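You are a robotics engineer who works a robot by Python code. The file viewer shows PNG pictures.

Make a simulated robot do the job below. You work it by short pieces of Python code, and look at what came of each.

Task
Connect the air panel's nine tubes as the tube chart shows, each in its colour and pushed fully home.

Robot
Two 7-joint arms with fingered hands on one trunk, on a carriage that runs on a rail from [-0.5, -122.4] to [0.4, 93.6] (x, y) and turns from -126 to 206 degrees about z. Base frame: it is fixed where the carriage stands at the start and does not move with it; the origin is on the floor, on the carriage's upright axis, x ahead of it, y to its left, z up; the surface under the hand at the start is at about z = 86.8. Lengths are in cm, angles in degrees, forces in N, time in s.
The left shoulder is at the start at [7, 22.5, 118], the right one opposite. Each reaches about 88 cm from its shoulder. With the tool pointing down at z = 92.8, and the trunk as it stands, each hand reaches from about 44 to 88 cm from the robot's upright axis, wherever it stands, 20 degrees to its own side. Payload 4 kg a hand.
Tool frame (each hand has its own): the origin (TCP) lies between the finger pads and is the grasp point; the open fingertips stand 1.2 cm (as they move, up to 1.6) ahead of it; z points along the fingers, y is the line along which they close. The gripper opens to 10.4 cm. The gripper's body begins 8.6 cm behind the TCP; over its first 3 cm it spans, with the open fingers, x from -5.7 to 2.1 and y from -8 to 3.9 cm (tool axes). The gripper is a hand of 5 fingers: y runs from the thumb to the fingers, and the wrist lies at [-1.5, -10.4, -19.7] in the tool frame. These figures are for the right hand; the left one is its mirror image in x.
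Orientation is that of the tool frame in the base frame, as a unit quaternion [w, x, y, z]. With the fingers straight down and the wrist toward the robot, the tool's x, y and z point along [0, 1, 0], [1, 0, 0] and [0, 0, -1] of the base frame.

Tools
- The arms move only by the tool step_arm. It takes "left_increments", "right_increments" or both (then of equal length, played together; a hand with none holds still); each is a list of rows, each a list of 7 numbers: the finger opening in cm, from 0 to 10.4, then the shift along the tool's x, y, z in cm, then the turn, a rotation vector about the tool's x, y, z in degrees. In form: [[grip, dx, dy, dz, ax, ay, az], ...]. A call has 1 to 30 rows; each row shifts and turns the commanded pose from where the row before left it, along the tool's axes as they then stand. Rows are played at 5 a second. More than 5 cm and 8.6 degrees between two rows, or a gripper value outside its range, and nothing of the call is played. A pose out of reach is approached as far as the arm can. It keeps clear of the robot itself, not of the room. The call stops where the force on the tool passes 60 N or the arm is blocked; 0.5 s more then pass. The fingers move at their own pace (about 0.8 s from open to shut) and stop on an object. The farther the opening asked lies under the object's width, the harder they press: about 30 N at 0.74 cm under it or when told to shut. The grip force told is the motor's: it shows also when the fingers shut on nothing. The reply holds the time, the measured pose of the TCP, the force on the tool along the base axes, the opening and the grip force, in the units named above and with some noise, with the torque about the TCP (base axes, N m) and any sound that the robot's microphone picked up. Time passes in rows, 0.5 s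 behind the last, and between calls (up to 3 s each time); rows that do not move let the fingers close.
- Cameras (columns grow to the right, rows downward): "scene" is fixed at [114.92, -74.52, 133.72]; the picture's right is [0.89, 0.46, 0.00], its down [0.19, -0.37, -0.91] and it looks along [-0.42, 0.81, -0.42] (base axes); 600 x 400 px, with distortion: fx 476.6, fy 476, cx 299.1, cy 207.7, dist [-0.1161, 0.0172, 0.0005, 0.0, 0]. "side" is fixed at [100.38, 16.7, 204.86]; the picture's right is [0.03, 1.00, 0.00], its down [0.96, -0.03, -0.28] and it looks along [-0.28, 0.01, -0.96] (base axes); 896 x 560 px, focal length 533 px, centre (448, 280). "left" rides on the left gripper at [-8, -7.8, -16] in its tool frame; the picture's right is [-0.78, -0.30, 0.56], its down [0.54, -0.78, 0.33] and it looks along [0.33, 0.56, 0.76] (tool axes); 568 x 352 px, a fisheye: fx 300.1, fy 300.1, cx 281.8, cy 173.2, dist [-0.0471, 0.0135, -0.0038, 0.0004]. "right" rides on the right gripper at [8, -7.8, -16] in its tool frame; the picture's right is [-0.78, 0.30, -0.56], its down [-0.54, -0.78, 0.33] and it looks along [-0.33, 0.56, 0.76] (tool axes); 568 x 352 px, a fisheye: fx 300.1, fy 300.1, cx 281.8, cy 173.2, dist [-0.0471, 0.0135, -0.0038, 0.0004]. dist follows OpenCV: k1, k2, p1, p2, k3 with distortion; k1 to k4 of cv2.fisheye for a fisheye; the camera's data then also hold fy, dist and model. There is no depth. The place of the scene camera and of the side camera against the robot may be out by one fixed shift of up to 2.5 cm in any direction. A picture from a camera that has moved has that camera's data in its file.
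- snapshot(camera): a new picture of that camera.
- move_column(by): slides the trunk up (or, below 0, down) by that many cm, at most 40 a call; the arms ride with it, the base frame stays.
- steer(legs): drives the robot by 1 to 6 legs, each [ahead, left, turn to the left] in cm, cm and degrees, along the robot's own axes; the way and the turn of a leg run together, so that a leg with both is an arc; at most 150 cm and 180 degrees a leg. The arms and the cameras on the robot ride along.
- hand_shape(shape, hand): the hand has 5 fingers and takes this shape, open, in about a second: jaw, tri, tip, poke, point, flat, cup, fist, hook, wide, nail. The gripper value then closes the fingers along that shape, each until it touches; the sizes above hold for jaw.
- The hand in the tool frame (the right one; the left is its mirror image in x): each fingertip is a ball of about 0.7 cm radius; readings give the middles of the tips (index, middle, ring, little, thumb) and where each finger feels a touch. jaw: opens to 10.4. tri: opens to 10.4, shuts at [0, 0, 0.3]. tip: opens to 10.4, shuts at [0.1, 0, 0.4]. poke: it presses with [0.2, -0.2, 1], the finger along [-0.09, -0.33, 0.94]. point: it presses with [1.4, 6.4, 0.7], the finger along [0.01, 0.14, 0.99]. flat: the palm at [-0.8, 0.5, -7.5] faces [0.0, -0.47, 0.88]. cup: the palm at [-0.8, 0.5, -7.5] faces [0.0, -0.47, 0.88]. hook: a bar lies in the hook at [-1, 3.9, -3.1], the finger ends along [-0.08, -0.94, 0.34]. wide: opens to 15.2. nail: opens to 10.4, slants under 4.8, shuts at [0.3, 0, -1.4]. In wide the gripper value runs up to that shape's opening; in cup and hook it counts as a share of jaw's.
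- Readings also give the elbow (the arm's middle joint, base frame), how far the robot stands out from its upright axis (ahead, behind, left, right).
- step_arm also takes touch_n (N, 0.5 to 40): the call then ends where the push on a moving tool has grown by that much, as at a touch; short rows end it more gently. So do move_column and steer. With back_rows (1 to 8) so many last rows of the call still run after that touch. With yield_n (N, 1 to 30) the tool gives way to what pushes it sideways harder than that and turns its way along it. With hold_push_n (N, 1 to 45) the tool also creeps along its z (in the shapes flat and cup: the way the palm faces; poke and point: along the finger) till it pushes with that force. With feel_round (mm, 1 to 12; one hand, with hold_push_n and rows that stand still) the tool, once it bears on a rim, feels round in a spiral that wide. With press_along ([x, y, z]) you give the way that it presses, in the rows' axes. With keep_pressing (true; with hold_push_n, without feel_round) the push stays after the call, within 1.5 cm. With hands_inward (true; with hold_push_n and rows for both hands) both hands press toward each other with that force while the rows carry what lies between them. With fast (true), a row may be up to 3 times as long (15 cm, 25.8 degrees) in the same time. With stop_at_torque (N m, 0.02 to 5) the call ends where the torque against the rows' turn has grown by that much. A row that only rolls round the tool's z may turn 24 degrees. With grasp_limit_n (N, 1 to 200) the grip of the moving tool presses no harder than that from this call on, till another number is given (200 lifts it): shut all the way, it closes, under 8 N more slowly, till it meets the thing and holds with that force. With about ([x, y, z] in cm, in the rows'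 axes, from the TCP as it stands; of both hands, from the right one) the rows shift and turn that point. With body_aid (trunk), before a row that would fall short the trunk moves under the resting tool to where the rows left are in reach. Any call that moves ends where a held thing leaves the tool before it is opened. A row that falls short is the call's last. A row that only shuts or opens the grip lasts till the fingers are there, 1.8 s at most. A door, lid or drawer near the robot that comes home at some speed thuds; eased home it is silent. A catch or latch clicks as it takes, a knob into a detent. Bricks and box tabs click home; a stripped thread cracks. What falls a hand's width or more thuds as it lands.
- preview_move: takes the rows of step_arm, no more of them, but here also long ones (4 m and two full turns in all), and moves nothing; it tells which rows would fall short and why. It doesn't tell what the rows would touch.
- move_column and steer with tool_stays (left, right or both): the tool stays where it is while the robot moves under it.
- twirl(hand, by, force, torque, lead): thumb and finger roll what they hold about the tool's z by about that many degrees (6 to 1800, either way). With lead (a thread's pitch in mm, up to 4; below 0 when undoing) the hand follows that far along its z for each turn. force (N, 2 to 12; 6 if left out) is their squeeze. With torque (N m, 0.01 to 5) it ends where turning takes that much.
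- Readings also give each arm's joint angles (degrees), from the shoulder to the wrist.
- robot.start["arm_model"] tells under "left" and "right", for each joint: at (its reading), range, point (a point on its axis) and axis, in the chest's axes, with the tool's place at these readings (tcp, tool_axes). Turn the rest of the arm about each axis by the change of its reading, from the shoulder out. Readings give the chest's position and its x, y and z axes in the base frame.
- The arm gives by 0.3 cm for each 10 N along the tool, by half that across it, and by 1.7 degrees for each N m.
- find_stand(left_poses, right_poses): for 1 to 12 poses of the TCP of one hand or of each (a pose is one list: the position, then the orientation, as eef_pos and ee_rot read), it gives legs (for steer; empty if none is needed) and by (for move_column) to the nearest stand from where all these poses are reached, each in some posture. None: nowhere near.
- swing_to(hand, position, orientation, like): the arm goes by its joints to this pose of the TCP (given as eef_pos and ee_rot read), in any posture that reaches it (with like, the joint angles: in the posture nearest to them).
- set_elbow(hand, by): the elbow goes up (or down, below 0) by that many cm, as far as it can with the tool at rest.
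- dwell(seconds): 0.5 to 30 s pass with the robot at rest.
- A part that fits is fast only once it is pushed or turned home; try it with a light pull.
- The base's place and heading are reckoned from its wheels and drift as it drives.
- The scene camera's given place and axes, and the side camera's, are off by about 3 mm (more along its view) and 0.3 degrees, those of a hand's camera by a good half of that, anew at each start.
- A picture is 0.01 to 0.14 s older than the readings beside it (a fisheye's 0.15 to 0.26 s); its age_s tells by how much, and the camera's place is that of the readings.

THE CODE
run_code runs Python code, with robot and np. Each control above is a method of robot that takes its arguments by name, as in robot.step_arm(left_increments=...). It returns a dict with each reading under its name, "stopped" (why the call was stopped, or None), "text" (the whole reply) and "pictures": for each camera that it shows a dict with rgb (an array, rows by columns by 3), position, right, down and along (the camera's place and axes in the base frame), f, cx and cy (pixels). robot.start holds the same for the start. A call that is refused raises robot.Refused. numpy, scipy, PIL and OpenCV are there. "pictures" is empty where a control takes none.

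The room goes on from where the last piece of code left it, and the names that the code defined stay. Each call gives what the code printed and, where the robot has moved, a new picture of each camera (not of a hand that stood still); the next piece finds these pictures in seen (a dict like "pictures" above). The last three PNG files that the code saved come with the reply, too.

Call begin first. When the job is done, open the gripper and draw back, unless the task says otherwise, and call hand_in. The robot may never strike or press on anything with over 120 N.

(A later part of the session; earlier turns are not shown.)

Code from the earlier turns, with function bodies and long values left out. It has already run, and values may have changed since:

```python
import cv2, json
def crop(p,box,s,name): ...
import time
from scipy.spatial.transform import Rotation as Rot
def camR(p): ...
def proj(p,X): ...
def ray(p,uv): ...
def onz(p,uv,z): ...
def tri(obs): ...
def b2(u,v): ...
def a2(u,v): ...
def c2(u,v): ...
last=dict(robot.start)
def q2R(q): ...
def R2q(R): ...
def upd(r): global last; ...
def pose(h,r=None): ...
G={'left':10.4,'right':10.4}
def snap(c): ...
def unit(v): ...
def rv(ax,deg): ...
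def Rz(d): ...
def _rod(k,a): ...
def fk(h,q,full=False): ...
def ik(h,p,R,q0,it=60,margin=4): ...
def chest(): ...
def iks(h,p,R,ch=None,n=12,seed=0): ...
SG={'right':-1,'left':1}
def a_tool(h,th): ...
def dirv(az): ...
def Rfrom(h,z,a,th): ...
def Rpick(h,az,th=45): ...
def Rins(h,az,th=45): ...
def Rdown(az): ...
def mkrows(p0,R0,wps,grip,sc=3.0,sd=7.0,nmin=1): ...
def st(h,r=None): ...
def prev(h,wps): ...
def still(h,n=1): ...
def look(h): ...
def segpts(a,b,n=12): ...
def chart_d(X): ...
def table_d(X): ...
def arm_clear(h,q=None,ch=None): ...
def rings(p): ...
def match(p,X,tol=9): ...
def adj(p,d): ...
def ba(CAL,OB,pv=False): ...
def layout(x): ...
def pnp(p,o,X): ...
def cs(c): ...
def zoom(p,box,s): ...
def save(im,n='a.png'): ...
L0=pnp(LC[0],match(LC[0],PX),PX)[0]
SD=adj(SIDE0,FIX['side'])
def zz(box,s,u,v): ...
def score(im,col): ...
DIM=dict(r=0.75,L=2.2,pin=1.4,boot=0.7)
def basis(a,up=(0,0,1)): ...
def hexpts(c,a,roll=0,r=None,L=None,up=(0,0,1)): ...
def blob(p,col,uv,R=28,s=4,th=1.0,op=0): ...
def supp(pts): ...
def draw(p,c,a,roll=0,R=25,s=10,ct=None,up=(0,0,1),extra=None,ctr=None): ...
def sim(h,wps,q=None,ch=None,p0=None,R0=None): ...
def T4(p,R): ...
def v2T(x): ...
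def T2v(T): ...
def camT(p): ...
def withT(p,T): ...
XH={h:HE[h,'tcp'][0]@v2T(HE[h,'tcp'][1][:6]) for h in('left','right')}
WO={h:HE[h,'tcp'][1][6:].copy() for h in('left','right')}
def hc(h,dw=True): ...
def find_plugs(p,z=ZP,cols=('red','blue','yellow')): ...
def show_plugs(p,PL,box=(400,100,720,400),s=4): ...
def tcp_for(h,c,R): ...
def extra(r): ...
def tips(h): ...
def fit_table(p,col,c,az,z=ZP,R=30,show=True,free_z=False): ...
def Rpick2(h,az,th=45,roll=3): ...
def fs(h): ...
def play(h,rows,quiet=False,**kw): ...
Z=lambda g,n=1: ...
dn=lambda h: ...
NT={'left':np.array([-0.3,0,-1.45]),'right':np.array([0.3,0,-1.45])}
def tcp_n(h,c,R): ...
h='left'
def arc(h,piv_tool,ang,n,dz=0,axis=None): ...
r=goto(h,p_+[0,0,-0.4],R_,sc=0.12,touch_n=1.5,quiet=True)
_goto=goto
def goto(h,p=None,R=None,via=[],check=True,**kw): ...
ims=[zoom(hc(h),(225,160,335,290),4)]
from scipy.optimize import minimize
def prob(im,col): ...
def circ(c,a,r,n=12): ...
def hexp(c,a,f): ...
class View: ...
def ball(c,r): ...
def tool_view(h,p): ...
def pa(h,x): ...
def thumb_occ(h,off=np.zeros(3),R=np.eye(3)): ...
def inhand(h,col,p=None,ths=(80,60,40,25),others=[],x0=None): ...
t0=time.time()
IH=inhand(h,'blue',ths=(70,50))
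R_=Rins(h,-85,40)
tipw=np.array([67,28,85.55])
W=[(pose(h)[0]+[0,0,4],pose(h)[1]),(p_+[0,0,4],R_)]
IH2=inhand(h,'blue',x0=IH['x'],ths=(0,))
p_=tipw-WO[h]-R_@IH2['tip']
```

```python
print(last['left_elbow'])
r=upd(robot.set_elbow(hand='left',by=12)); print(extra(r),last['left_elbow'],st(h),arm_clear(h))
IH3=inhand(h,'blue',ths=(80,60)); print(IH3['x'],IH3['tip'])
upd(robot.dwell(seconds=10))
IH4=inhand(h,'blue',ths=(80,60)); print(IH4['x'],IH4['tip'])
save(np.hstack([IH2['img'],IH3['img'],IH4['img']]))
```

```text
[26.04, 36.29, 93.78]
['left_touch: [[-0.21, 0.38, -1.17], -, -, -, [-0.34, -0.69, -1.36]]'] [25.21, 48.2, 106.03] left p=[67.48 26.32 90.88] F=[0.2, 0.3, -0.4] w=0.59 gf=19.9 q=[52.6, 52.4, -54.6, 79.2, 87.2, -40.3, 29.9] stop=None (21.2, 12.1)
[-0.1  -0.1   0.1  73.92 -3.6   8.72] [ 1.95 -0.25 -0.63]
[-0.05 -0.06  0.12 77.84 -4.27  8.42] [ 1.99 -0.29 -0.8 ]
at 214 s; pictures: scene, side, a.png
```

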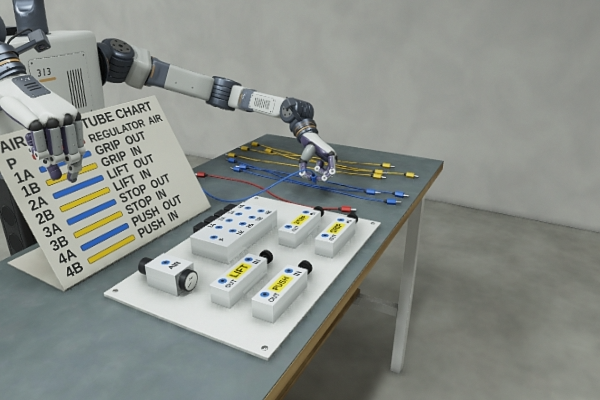

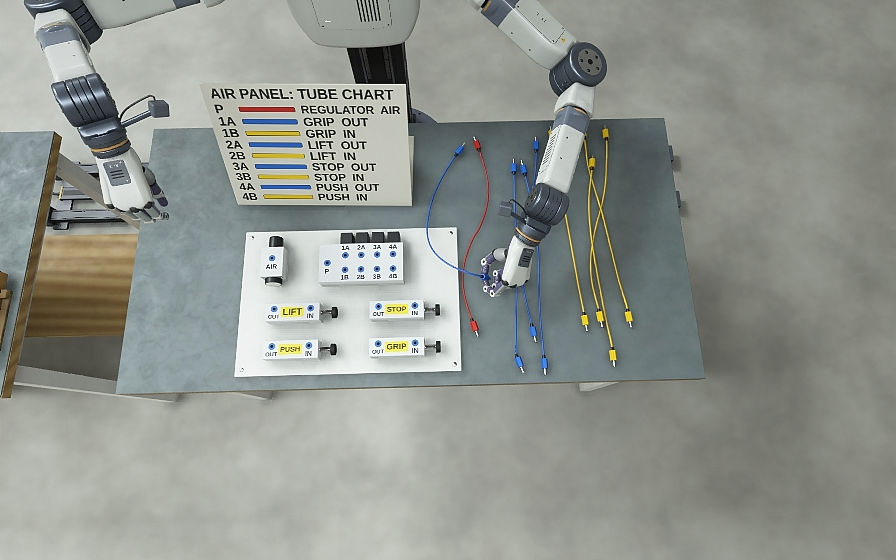

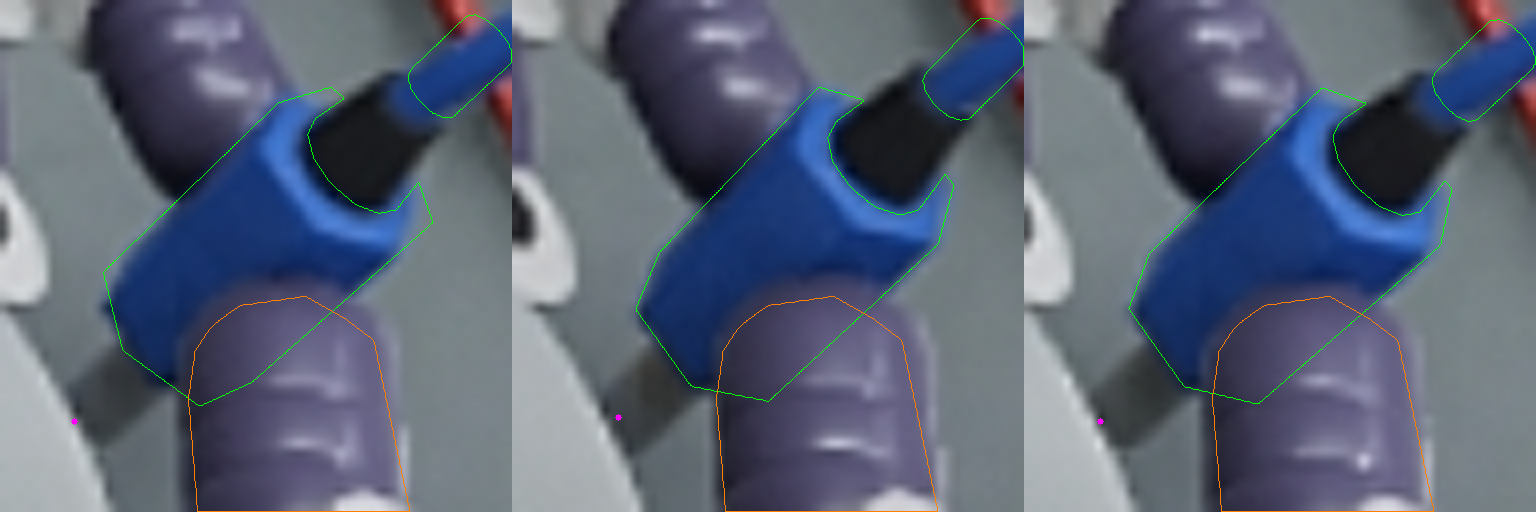

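```python
def pinch(h):
    ft=np.array(last[h+'_fingertips']); return (ft[0]+ft[4])/2
def Rt(h,az,t):
    "pinch plane along az; t>0: fingers point towards az (index side down), t<0: little finger side down"
    return Rpick(h,az,90-t)
def at(h,P,R,off=None): return np.array(P,float)-WO[h]-R@(NT[h] if off is None else off)
ST=np.array([63,30,85.55]); az=60
W=[(at(h,ST+[0,0,3],Rt(h,az,0)),Rt(h,az,0)),(at(h,ST+[0,0,.9],Rt(h,az,0)),Rt(h,az,0)),(at(h,ST+[0,0,.9],Rt(h,az,48)),Rt(h,az,48)),(at(h,ST+[0,0,4],Rt(h,az,0)),Rt(h,az,0)),(at(h,ST+[0,0,3],Rt(h,az,-42)),Rt(h,az,-42))]
for i in range(len(W)): print(sim(h,W[:i+1]))
goto(h,*W[0],sc=1.5,sd=5); play(h,Z(0,3),grasp_limit_n=5,quiet=True)
IH=inhand(h,'blue',ths=(80,)); print(IH['x'],fs(h))
R_=Rt(h,az,15); goto(h,at(h,ST+[0,0,1.5],R_),R_,quiet=True)
r=goto(h,at(h,ST+[0,0,.3],R_),R_,sc=0.12,touch_n=1.5,quiet=True); print(fs(h),r['stopped'] is not None,(pose(h)[0]+WO[h]+pose(h)[1]@pinch(h)))
W=arc(h,NT[h],33,11,dz=lambda t:0.08*min(1,t*2))
goto(h,*W[-1],via=W[:-1],quiet=True); print(fs(h),last.get('left_touch'),(pose(h)[0]+WO[h]+pose(h)[1]@pinch(h)),arm_clear(h))
IH2=inhand(h,'blue',ths=(55,)); print(IH2['x'],IH2['tip'])
save(np.hstack([IH['img'],IH2['img']]))
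```

```text
{'err': 0.0, 'lim': 58, 'chart': 18.8, 'table': 12.8, 'q': array([ 59.,  55., -63.,  86.,  75., -53.,  -4.])}
{'err': 0.0, 'lim': 58, 'chart': 18.1, 'table': 12.4, 'q': array([ 57.,  54., -64.,  84.,  75., -50.,  -5.])}
{'err': 0.0, 'lim': 42, 'chart': 7.5, 'table': 7.7, 'q': array([ 55.,  50., -75., 102.,   8., -65.,  21.])}
{'err': 0.0, 'lim': 42, 'chart': 7.5, 'table': 7.7, 'q': array([ 62.,  56., -66.,  86.,  77., -52.,  -3.])}
{'err': 0.0, 'lim': 42, 'chart': 7.5, 'table': 7.7, 'q': array([ 58.,  44., -55.,  50., 119., -71., -27.])}
  >> ['left_touch: [[-0.11, 0.47, -1.12], -, -, -, [-0.34, -0.85, -1.4]]']
[-0.17 -0.08  0.03 75.9  -3.37  1.99]   p=[63.29 30.06 87.62] F=[0.23, 0.03, -0.44] w=0.69 gf=5.1 tips=[-0.4, 0.94, -1.48],[-0.28, -1.51, -1.42]
  p=[63.23 30.5  85.48] F=[1.2, 0.5, 0.8] w=0.73 gf=5.1 tips=[-0.36, 1.0, -1.23],[-0.31, -1.44, -1.52] True [62.67 30.17 86.28]
  p=[63.61 30.92 86.32] F=[0.4, -0.6, 2.3] w=0.74 gf=4.6 tips=[-0.36, 1.0, -1.23],[-0.18, -1.36, -1.44] [[-0.21, 0.5, -1.3], None, None, None, [-0.15, -0.83, -1.28]] [62.83 30.14 86.57] (7.6, 7.7)
[-0.15  0.06  0.07 58.58 -2.67  2.18] [ 1.75 -0.22 -0.17]
at 224 s; pictures: scene, left, side, a.png
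```

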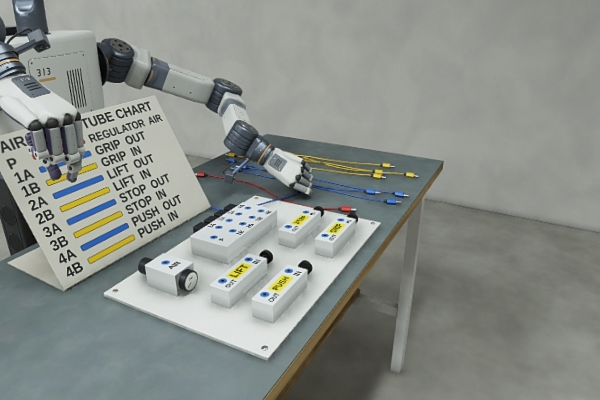

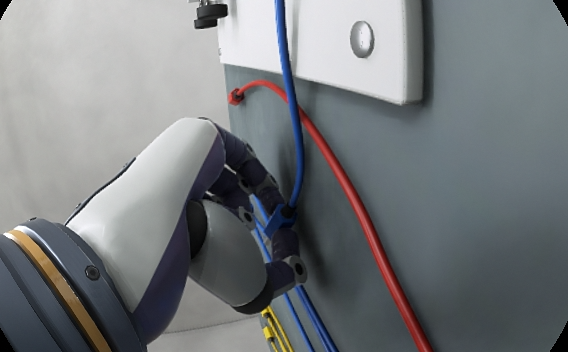

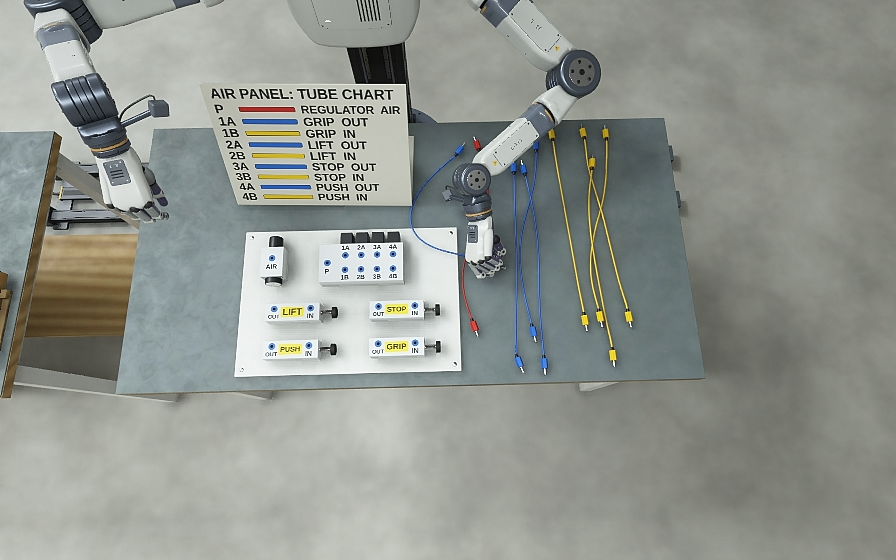

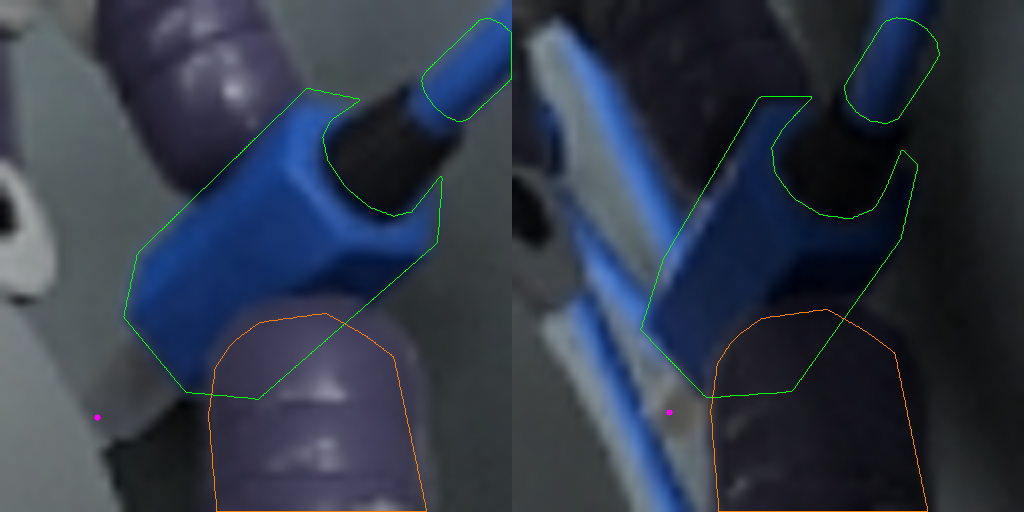

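```python
R_=Rt(h,az,-42)
goto(h,at(h,ST+[0,0,4.5],R_),R_,via=[(pose(h)[0]+[0,0,3],pose(h)[1])],sd=6,quiet=True)
IH=inhand(h,'blue',ths=(60,)); print(IH['x'],IH['tip'],fs(h))
p_=at(h,ST,R_,IH['tip']); goto(h,p_+[0,0,0.7],R_,quiet=True)
r=goto(h,p_+[0,0,-0.4],R_,sc=0.12,touch_n=1.2,quiet=True); print(fs(h),last.get('left_touch'),r['stopped'] is not None,p_)
IH2=inhand(h,'blue',ths=(60,)); print(IH2['x'],IH2['tip'])
save(np.hstack([IH['img'],IH2['img'],cv2.resize(zoom(cs('scene'),(260,130,360,230),5),(512,512))]))
```

```text
[-0.14 -0.    0.05 72.37 -3.99 10.31] [ 1.95 -0.3  -0.63]   p=[62.62 29.3  89.17] F=[-0.47, -0.06, -0.35] w=0.73 gf=5.1 tips=[-0.36, 1.0, -1.23],[-0.18, -1.36, -1.44]
  p=[62.43 28.26 87.24] F=[-0.2, -1.2, 1.3] w=0.69 gf=5.0 tips=[-0.32, 0.94, -1.35],[-0.31, -1.39, -1.49] [[-0.31, 0.37, -1.3], None, None, None, [-0.3, -0.85, -1.42]] True [62.35 28.09 86.83]
[-0.09 -0.11  0.08 73.52 -5.9   4.84] [ 1.93 -0.39 -0.65]
at 231 s; pictures: scene, left, side, a.png
```

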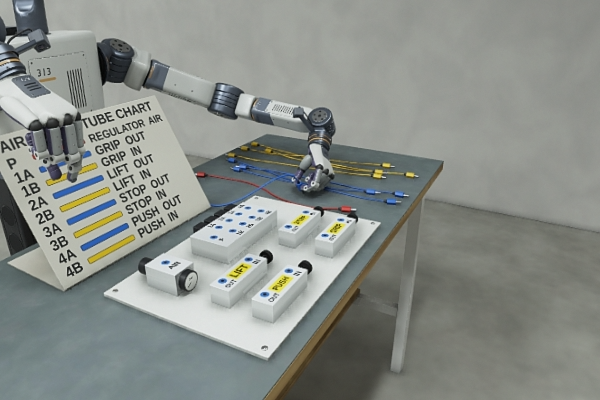

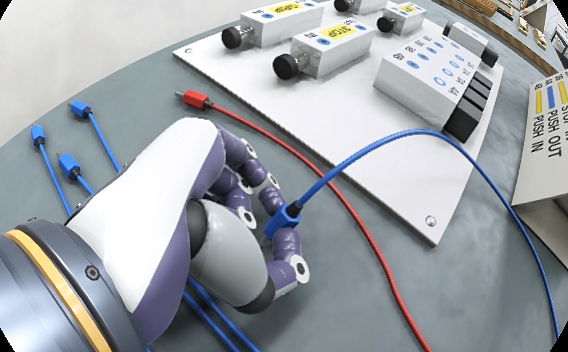

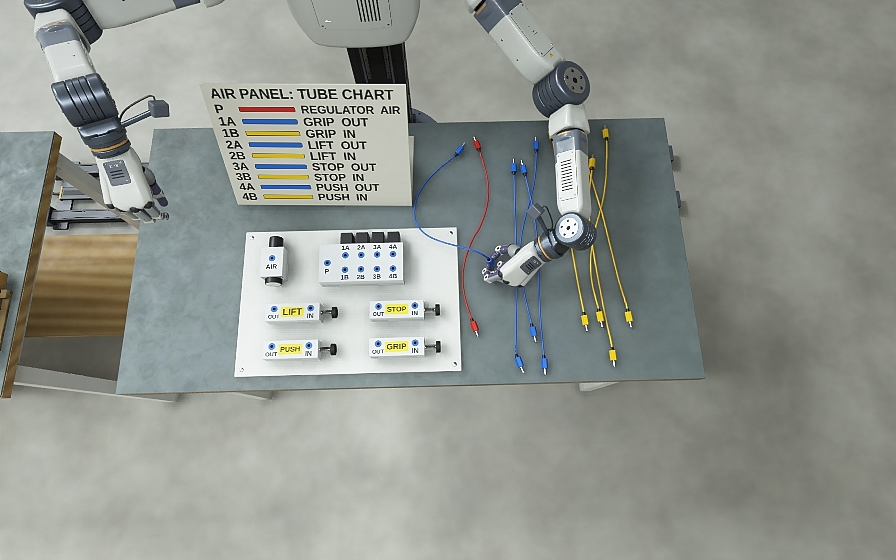

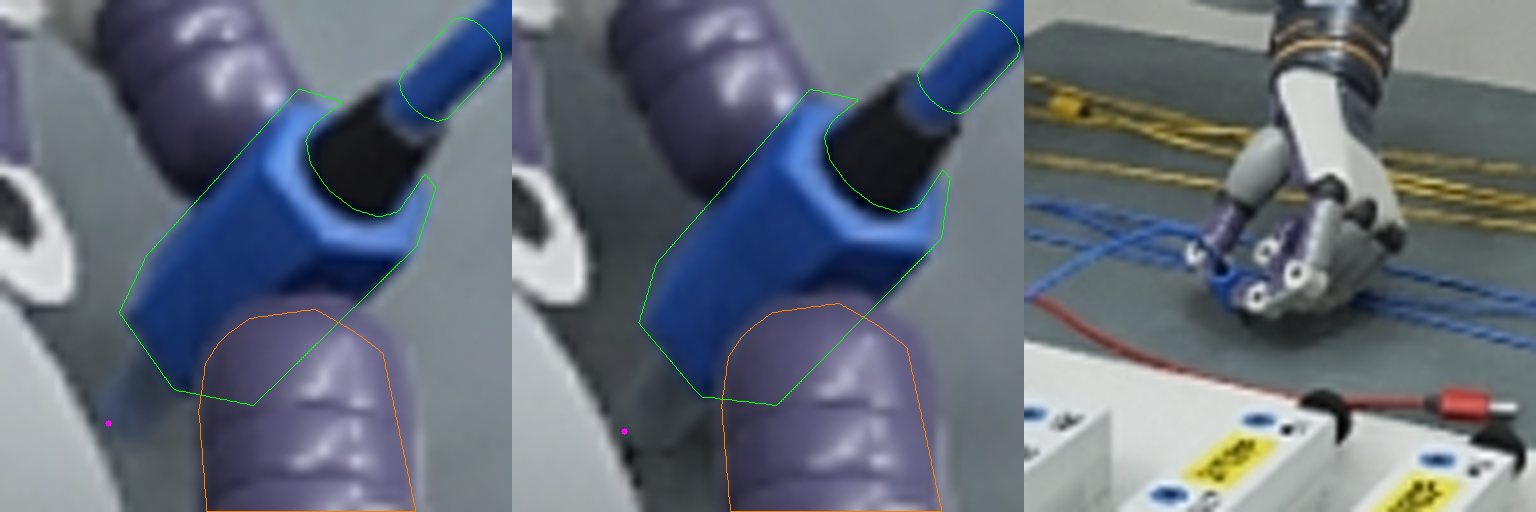

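```python
def follow(h,W,grip=0,**kw):
    p0,R0=pose(h); return play(h,mkrows(p0,R0,W,grip,3,7),**kw)
p,R=pose(h); L=2.5; W=[]
for t in np.arange(1,9)/8:
    a0=np.radians(27); a1=a0*(1-t)+np.radians(-3)*t
    W.append((p+dirv(az)*L*(np.sin(a0)-np.sin(a1))+np.array([0,0,L*(np.cos(a1)-np.cos(a0))]),R))
play(h,Z(0,3),hold_push_n=2,press_along=dn(h),quiet=True); print(fs(h)); dz=pose(h)[0]-p; W=[(a+dz,b) for a,b in W]
follow(h,W,hold_push_n=2,press_along=dn(h),quiet=True); print(fs(h),last.get('left_touch'))
IH=inhand(h,'blue',ths=(60,45)); print(IH['x'],IH['tip']); s1=cs('scene')
W=arc(h,pinch(h),22,8); follow(h,W,hold_push_n=2,press_along=dn(h),quiet=True); print(fs(h),last.get('left_touch'))
IH2=inhand(h,'blue',ths=(45,25)); print(IH2['x'],IH2['tip']); s2=cs('scene')
save(np.vstack([np.hstack([IH['img'],cv2.resize(zoom(s1,(280,150,340,210),8),(512,512))]),np.hstack([IH2['img'],cv2.resize(zoom(s2,(280,150,340,210),8),(512,512))])]))
```

```text
p=[62.44 28.24 87.2 ] F=[0.01, 0.03, 0.9] w=0.69 gf=5.0 tips=[-0.32, 0.94, -1.35],[-0.31, -1.39, -1.49]
  p=[62.97 29.26 87.19] F=[-0.8, -1.1, 1.1] w=0.68 gf=5.6 tips=[-0.39, 0.91, -1.41],[-0.27, -1.45, -1.43] [[-0.3, 0.42, -1.34], None, None, None, [-0.31, -0.91, -1.39]]
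[-0.12 -0.08  0.1  74.68 -5.64  4.37] [ 1.91 -0.4  -0.72]
  p=[63.27 29.8  86.56] F=[0.7, -1.1, -0.8] w=0.67 gf=5.3 tips=[-0.29, 0.91, -1.3],[-0.2, -1.4, -1.41] [[-0.24, 0.36, -1.24], None, None, None, [-0.22, -0.89, -1.4]]
[ 0.38  0.02  0.07 43.64  3.07 17.63] [ 1.74 -0.02  0.7 ]
at 237 s; pictures: scene, left, side, a.png
```

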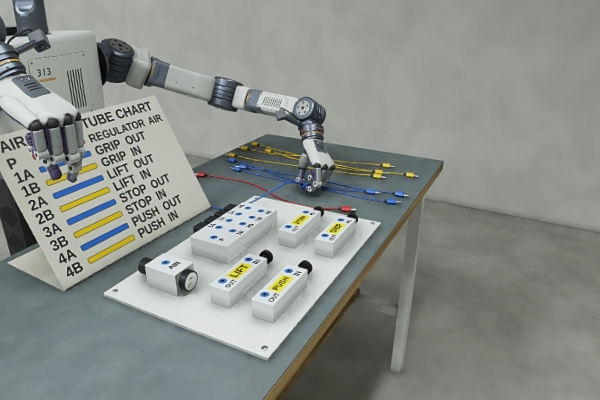

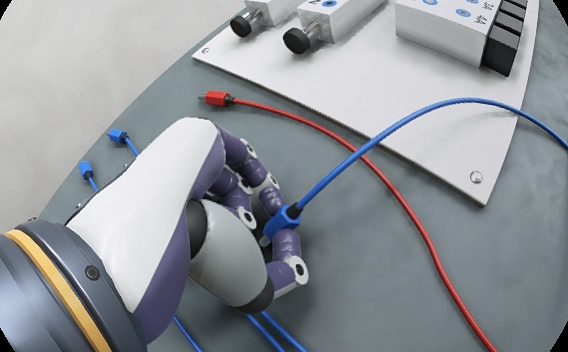

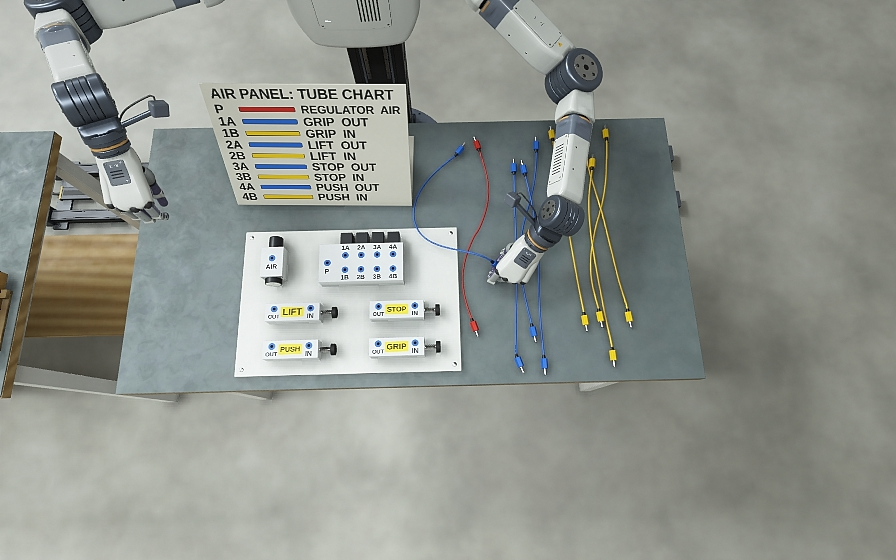

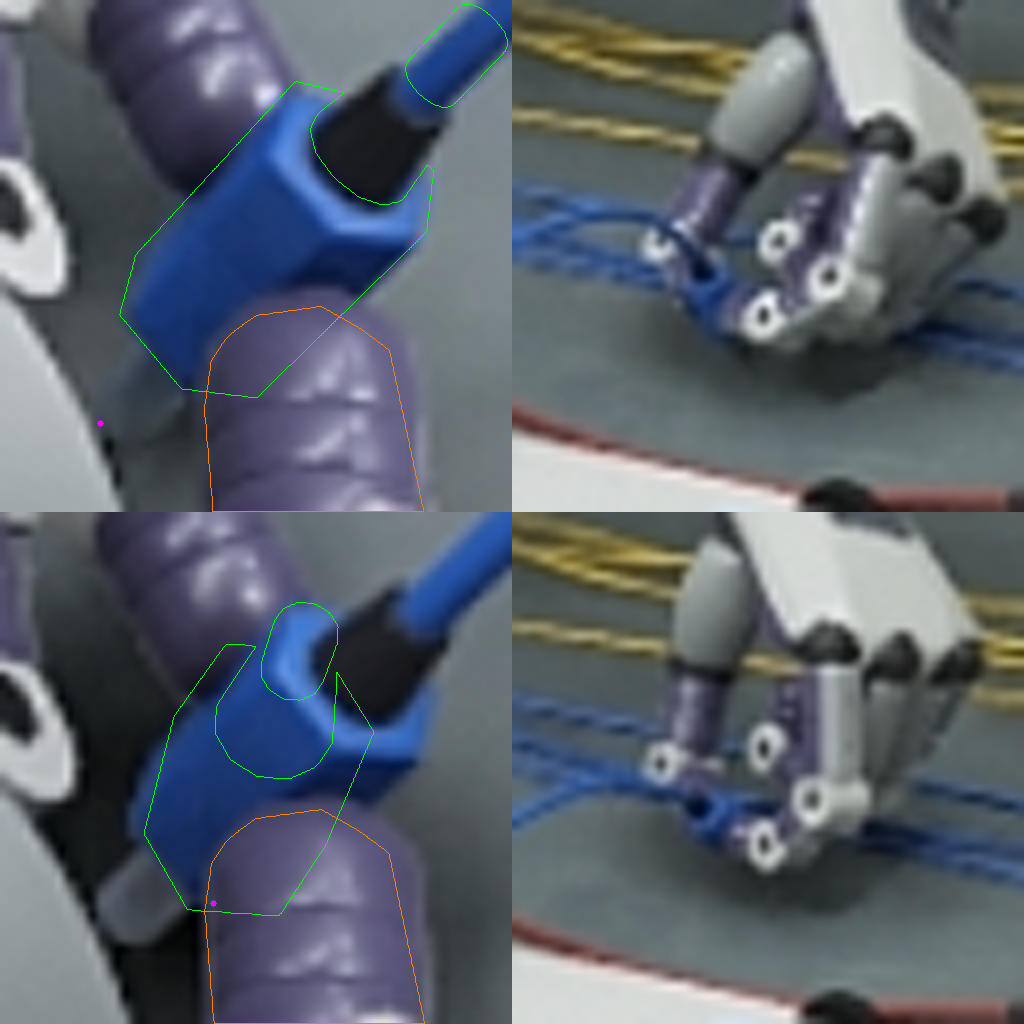

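```python
goto(h,pose(h)[0]+[0,0,7],quiet=True)
print('manifold',onz(SD,[b2(495,172),b2(915,160),b2(918,352),b2(493,360)],90.36))
print('STOP',onz(SD,[b2(750,455),b2(1019,449),b2(1021,540),b2(749,546)],89.96))
print('GRIP',onz(SD,[b2(745,641),b2(1021,634),b2(1024,727),b2(744,735)],89.96))
print('LIFT',onz(SD,[b2(228,467),b2(499,462),b2(498,550),b2(224,557)],89.96))
print('REG',onz(SD,[b2(208,188),b2(318,183),b2(310,331),b2(200,335)],90.7))
print('plate',onz(SD,[b2(133,114),b2(1185,87),b2(1207,804),b2(73,833)],86.35))
print('manifold corner by hand cam',onz(L0,[(814/2,467/2),(886/2,624/2)],90.36))
print('sol',tri([(SD,b2(897,111)),(L0,(924/2,665/2))]))
print('table',onz(SD,[(153,129),(663,118),(704,379),(117,393)],85.55))
```

```text
manifold [[ 58.04 -10.24  90.36]
 [ 58.02   8.89  90.36]
 [ 67.15   8.97  90.36]
 [ 66.96  -9.99  90.36]]
STOP [[71.57  1.46 89.96]
 [71.65 13.39 89.96]
 [75.77 13.41 89.96]
 [75.68  1.47 89.96]]
GRIP [[79.89  1.34 89.96]
 [79.94 13.33 89.96]
 [83.99 13.39 89.96]
 [83.98  1.34 89.96]]
LIFT [[ 71.43 -21.63  89.96]
 [ 71.56  -9.65  89.96]
 [ 75.53  -9.54  89.96]
 [ 75.49 -21.54  89.96]]
REG [[ 58.55 -23.13  90.7 ]
 [ 58.45 -18.16  90.7 ]
 [ 65.47 -18.13  90.7 ]
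 [ 65.51 -23.02  90.7 ]]
plate [[ 53.11 -28.51  86.35]
 [ 53.22  21.45  86.35]
 [ 87.11  21.25  86.35]
 [ 86.88 -28.6   86.35]]
manifold corner by hand cam [[66.91  8.69 90.36]
 [58.16  8.78 90.36]]
sol (array([55.11,  7.96, 89.08]), [0.0572503076565509, 0.13964616711150127])
table [[ 24.   -54.55  85.55]
 [ 24.67  75.15  85.55]
 [ 90.5   74.87  85.55]
 [ 89.68 -54.31  85.55]]
at 238 s; pictures: scene, left, side
```

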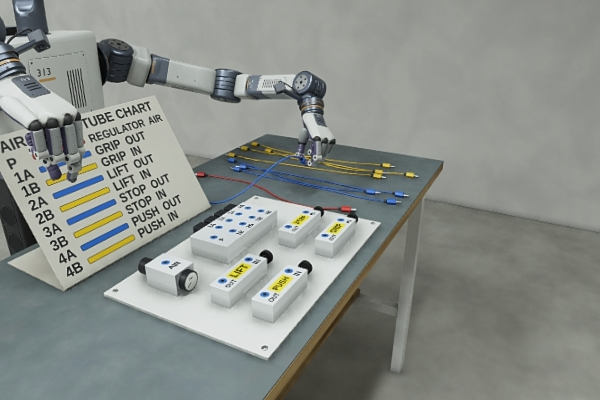

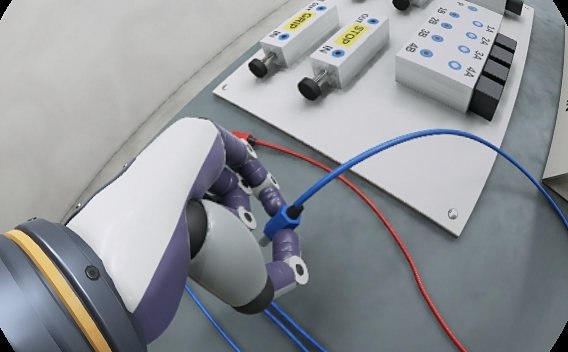

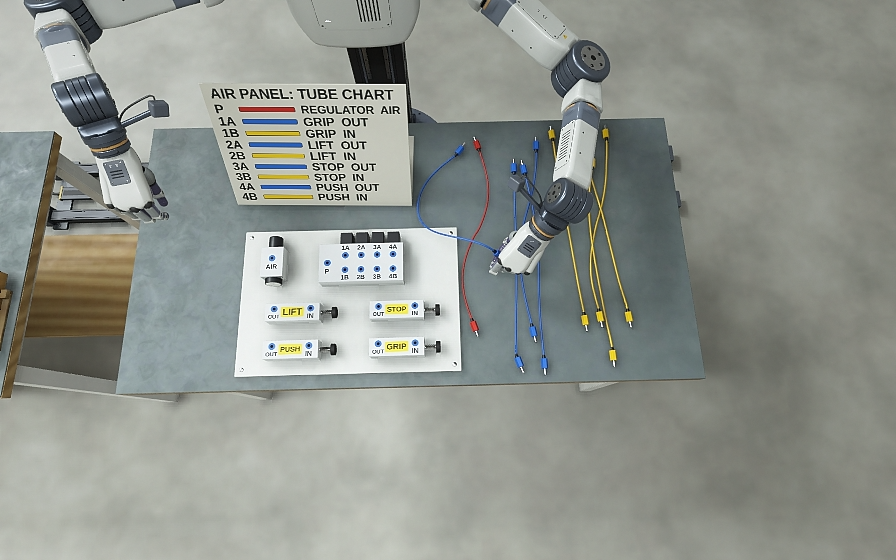

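```python
def inhand2(h,col,p=None,ths=range(0,100,8),others=[]):
    p=p or look(h); m=pinch(h); v=View(tool_view(h,p),col,m,occ=[thumb_occ(h)])
    g=sorted([(v.cost(*pa(h,[d,n,0.05,th,-2,0])),d,n,th) for th in ths for d in(-.4,-.1,.2,.5) for n in(-.15,0,.15)])
    _,d,n,th=g[0]; return inhand(h,col,p=p,ths=(0,),x0=[d,n,0.05,th,-2,0],others=others)
def pw(h): p,R=pose(h); return p+WO[h]+R@pinch(h)
R_=Rt(h,90,-15)
W=[(at(h,[61,14,94],R_),R_),(at(h,[60,12.5,89.4],R_),R_)]; print(sim(h,W))
goto(h,*W[1],via=W[:1],sc=1.5,sd=5,quiet=True); print(fs(h),pw(h))
IH=inhand2(h,'blue'); print(IH['x'])
r=goto(h,at(h,[60,9.3,89.4],R_),R_,sc=0.2,touch_n=3,quiet=True); print(fs(h),pw(h),last.get('left_touch'),r['stopped'])
IH2=inhand2(h,'blue'); print(IH2['x'])
save(np.hstack([IH['img'],IH2['img']]))
```

```text
{'err': 0.001, 'lim': 41, 'chart': 9.1, 'table': 12.0, 'q': array([ 58.,  42., -67., 103.,  43., -64.,  65.])}
  p=[60.05 12.26 88.56] F=[-0.3, 0.0, -0.4] w=0.73 gf=5.1 tips=[-0.29, 0.91, -1.3],[-0.17, -1.47, -1.5] [59.75 12.55 89.53]
[-0.15 -0.12  0.12 71.55 -4.04  6.61]
  p=[60.21 10.47 88.33] F=[-0.4, 2.3, -0.3] w=0.71 gf=4.7 tips=[-0.27, 0.94, -1.41],[-0.16, -1.39, -1.42] [59.95 10.78 89.31] [[-0.35, 0.46, -1.23], None, None, None, [-0.29, -0.86, -1.4]] stopped in row 14 (left hand): the force on the tool changed by as much as was asked; the commanded pose now lies on the row's line, as far along as the tool got
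[-0.07 -0.2   0.07 64.38 -3.79  3.73]
at 246 s; pictures: scene, left, side, a.png
```

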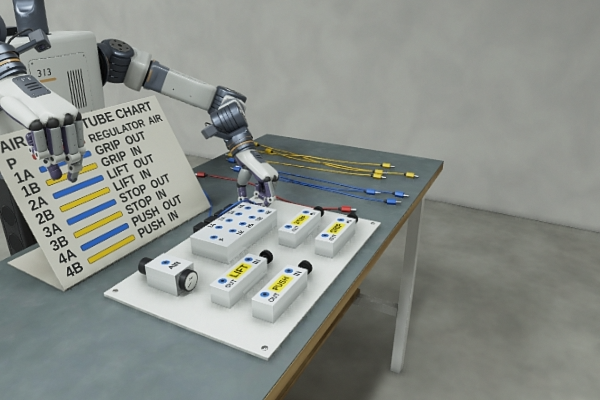

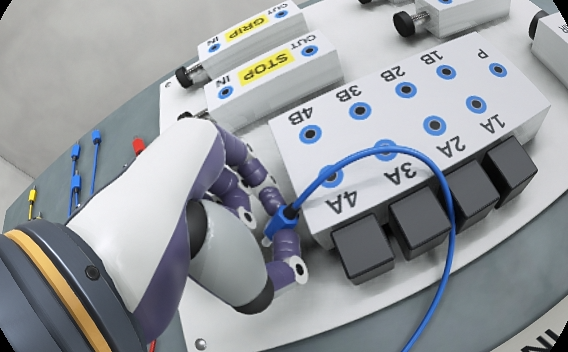

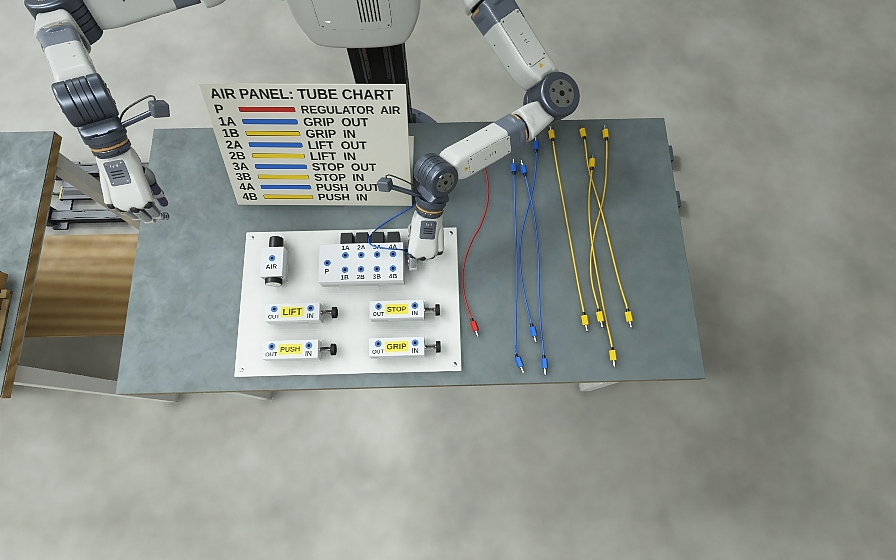

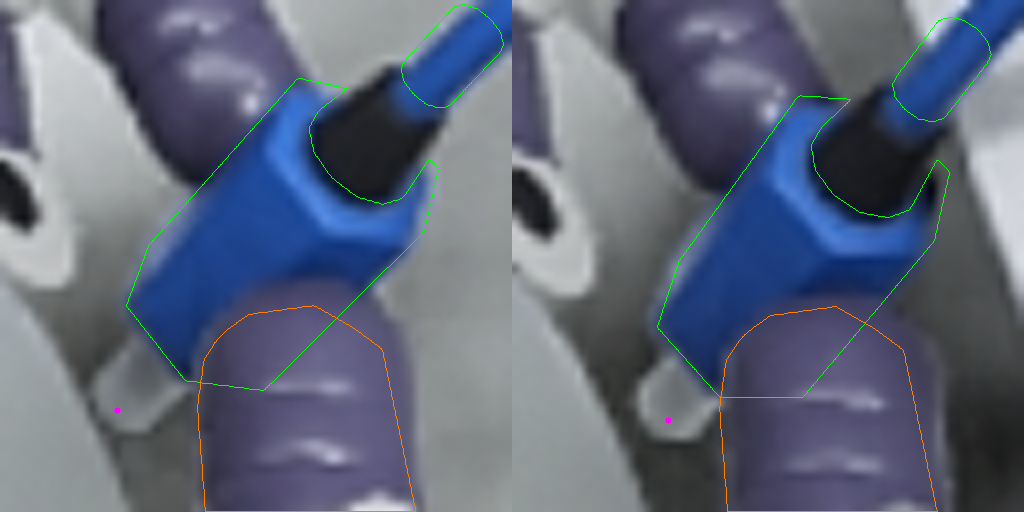

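```python
ims=[]
for y_,z_ in((10.3,89.15),(9.9,89.1),(9.6,89.1)):
    r=goto(h,at(h,[60,y_,z_],R_),R_,sc=0.12,touch_n=4,quiet=True); still_=None
    IH2=inhand2(h,'blue'); print(fs(h),pw(h),last.get('left_touch'),r['stopped'] is not None,IH2['x']); ims.append(IH2['img'])
    if r['stopped']: break
save(np.hstack(ims))
```

```text
p=[59.91  9.97 88.25] F=[0.84, 1.88, -0.08] w=0.72 gf=4.9 tips=[-0.38, 0.93, -1.38],[-0.33, -1.46, -1.39] [59.61 10.13 89.24] [[-0.18, 0.39, -1.16], None, None, None, [-0.15, -0.85, -1.22]] False [-0.07 -0.02  0.11 48.26 -1.7  -2.52]
  p=[60.06  9.77 87.84] F=[-0.6, 3.3, -0.03] w=0.72 gf=5.3 tips=[-0.35, 0.99, -1.29],[-0.21, -1.39, -1.46] [59.83 10.   88.8 ] [[-0.33, 0.52, -1.37], None, None, None, [-0.19, -0.76, -1.32]] False [-0.12  0.02  0.13 38.51  0.58 -3.45]
  p=[60.03  9.41 88.15] F=[-0.04, 5.45, -0.73] w=0.71 gf=5.5 tips=[-0.43, 0.96, -1.28],[-0.27, -1.4, -1.56] [59.79  9.59 89.17] [[-0.26, 0.54, -1.22], None, None, None, [-0.1, -0.87, -1.36]] False [  0.05   0.21   0.17  35.26  -0.19 -11.12]
at 252 s; pictures: scene, left, side, a.png
```

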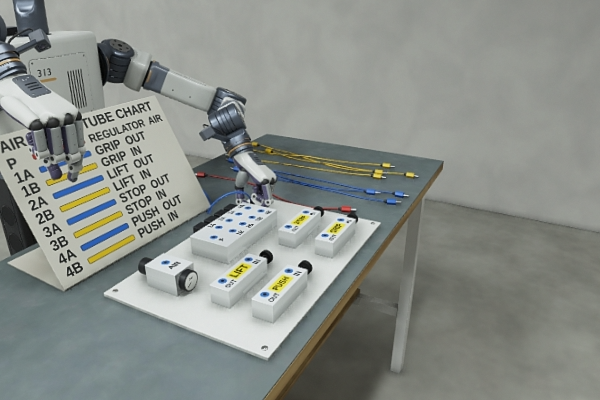

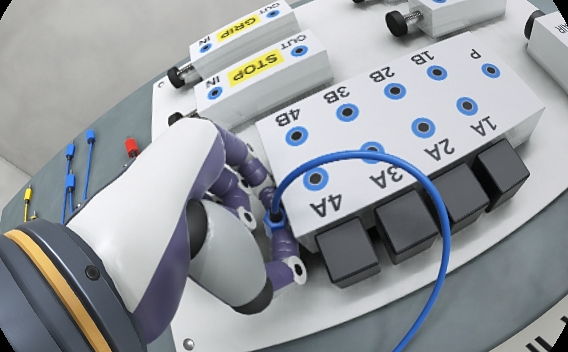

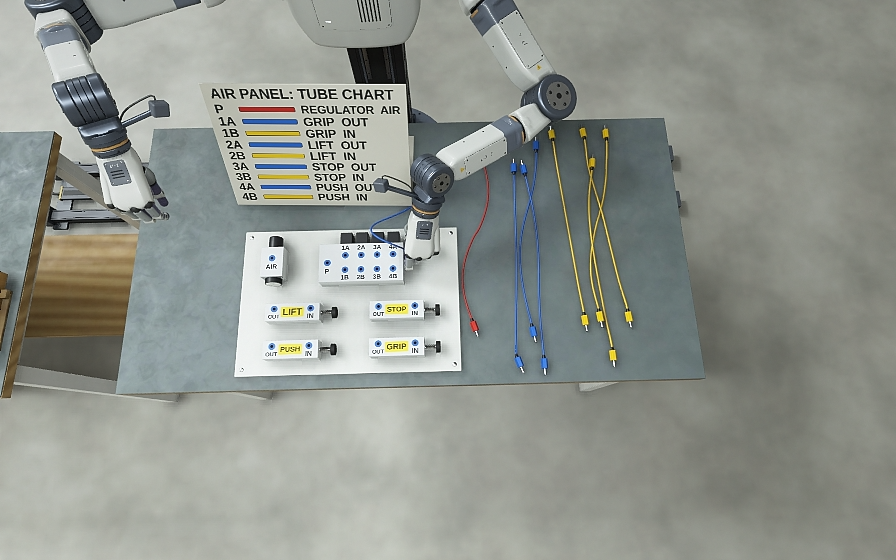

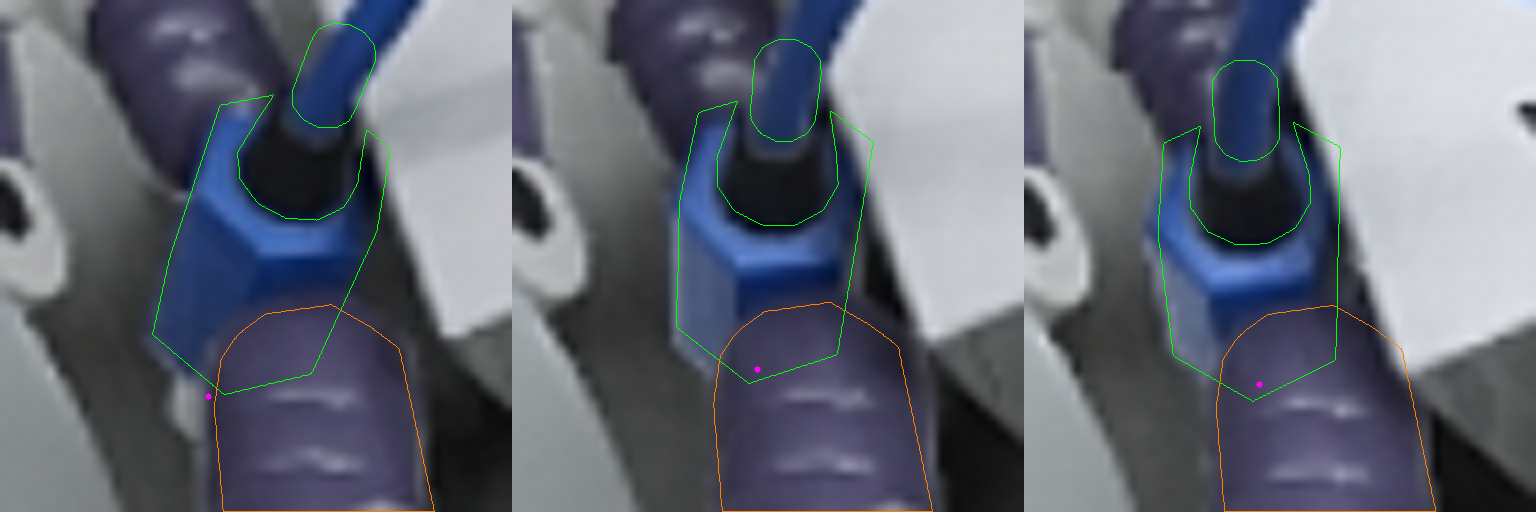

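```python
CMD={}
def sync(h): CMD[h]=pose(h)
def play(h,rows,quiet=False,**kw):
    for i in range(0,len(rows),30):
        last.pop(h+'_mean force',None); last.pop(h+'_touch',None); ch=rows[i:i+30]
        r=upd(robot.step_arm(**{h+'_increments':ch},**kw)); G[h]=ch[-1][0]
        ex=[l for l in extra(r) if '_touch' not in l]
        if ex and (not quiet or 'heard' in r['text'] or 'left the tool' in r['text'] or 'out of reach' in r['text']): print('  >>',ex)
        if r['stopped'] or 'out of reach' in r['text']: sync(h); break
        if 'hold_push_n' in kw or 'yield_n' in kw: sync(h); continue
        p,R=CMD[h]
        for w in ch: p=p+R@np.array(w[1:4]); R=R@Rot.from_rotvec(np.radians(w[4:7])).as_matrix()
        CMD[h]=(p,R)
    return r
def goto(h,p=None,R=None,grip=None,sc=3.0,sd=7.0,via=[],nmin=1,quiet=False,check=True,**kw):
    p0,R0=CMD[h]; p=p0 if p is None else np.array(p,float); R=R0 if R is None else R
    if check:
        s=sim(h,list(via)+[(p,R)])
        if s['err']>0.03 or s['chart']<0.5 or s['table']<0.5: raise RuntimeError(f'path refused {s}')
    r=play(h,mkrows(p0,R0,list(via)+[(p,R)],G[h] if grip is None else grip,sc,sd,nmin),quiet=quiet,**kw)
    if r['stopped'] and 'left the tool' in r['stopped']: raise RuntimeError('lost the held thing')
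    return r
def dev(h):
    p,R=pose(h); return p-CMD[h][0],np.degrees(Rot.from_matrix(R@CMD[h][1].T).as_rotvec())
sync('left'); sync('right')
goto(h,CMD[h][0]+[0,1.2,0.3],sc=.4); print(dev(h)); sync(h)
goto(h,CMD[h][0]+[0,1,6],sc=1.5); print(dev(h))
IH=inhand2(h,'blue'); print(IH['x'],IH['tip'],fs(h)); s1=cs('scene')
play(h,Z(0,5),grasp_limit_n=25)
IH2=inhand2(h,'blue'); print(IH2['x'],IH2['tip'],fs(h),last.get('left_touch')); s2=cs('scene')
def scv(s,IH,h='left',R=20,k=12):
    p,R_=pose(h); return cv2.resize(draw(s,p+WO[h]+R_@IH['c'],R_@IH['a'],R=R,s=k),(512,512))
save(np.vstack([np.hstack([IH['img'],scv(s1,IH)]),np.hstack([IH2['img'],scv(s2,IH2)])]))
```

```text
(array([ 0.02, -0.26,  0.04]), array([ 0.  , -0.16,  0.02]))
(array([-0.02, -0.07, -0.03]), array([0., 0., 0.]))
[-0.1   0.1   0.14 37.73  1.14 -4.59] [ 1.19 -0.02  0.44]   p=[60.01 11.28 94.48] F=[0.24, 0.03, -0.25] w=0.7 gf=5.2 tips=[-0.43, 0.96, -1.28],[-0.27, -1.39, -1.47]
[ -0.05   0.09   0.16  38.59  -1.41 -11.8 ] [ 1.24 -0.2   0.47]   p=[60.01 11.28 94.46] F=[-0.05, 0.03, -0.26] w=0.59 gf=25.3 tips=[-0.34, 0.86, -1.29],[-0.35, -1.45, -1.45] [[-0.09, 0.41, -0.97], None, None, None, [-0.08, -0.86, -1.0]]
at 257 s; pictures: scene, left, side, a.png
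```

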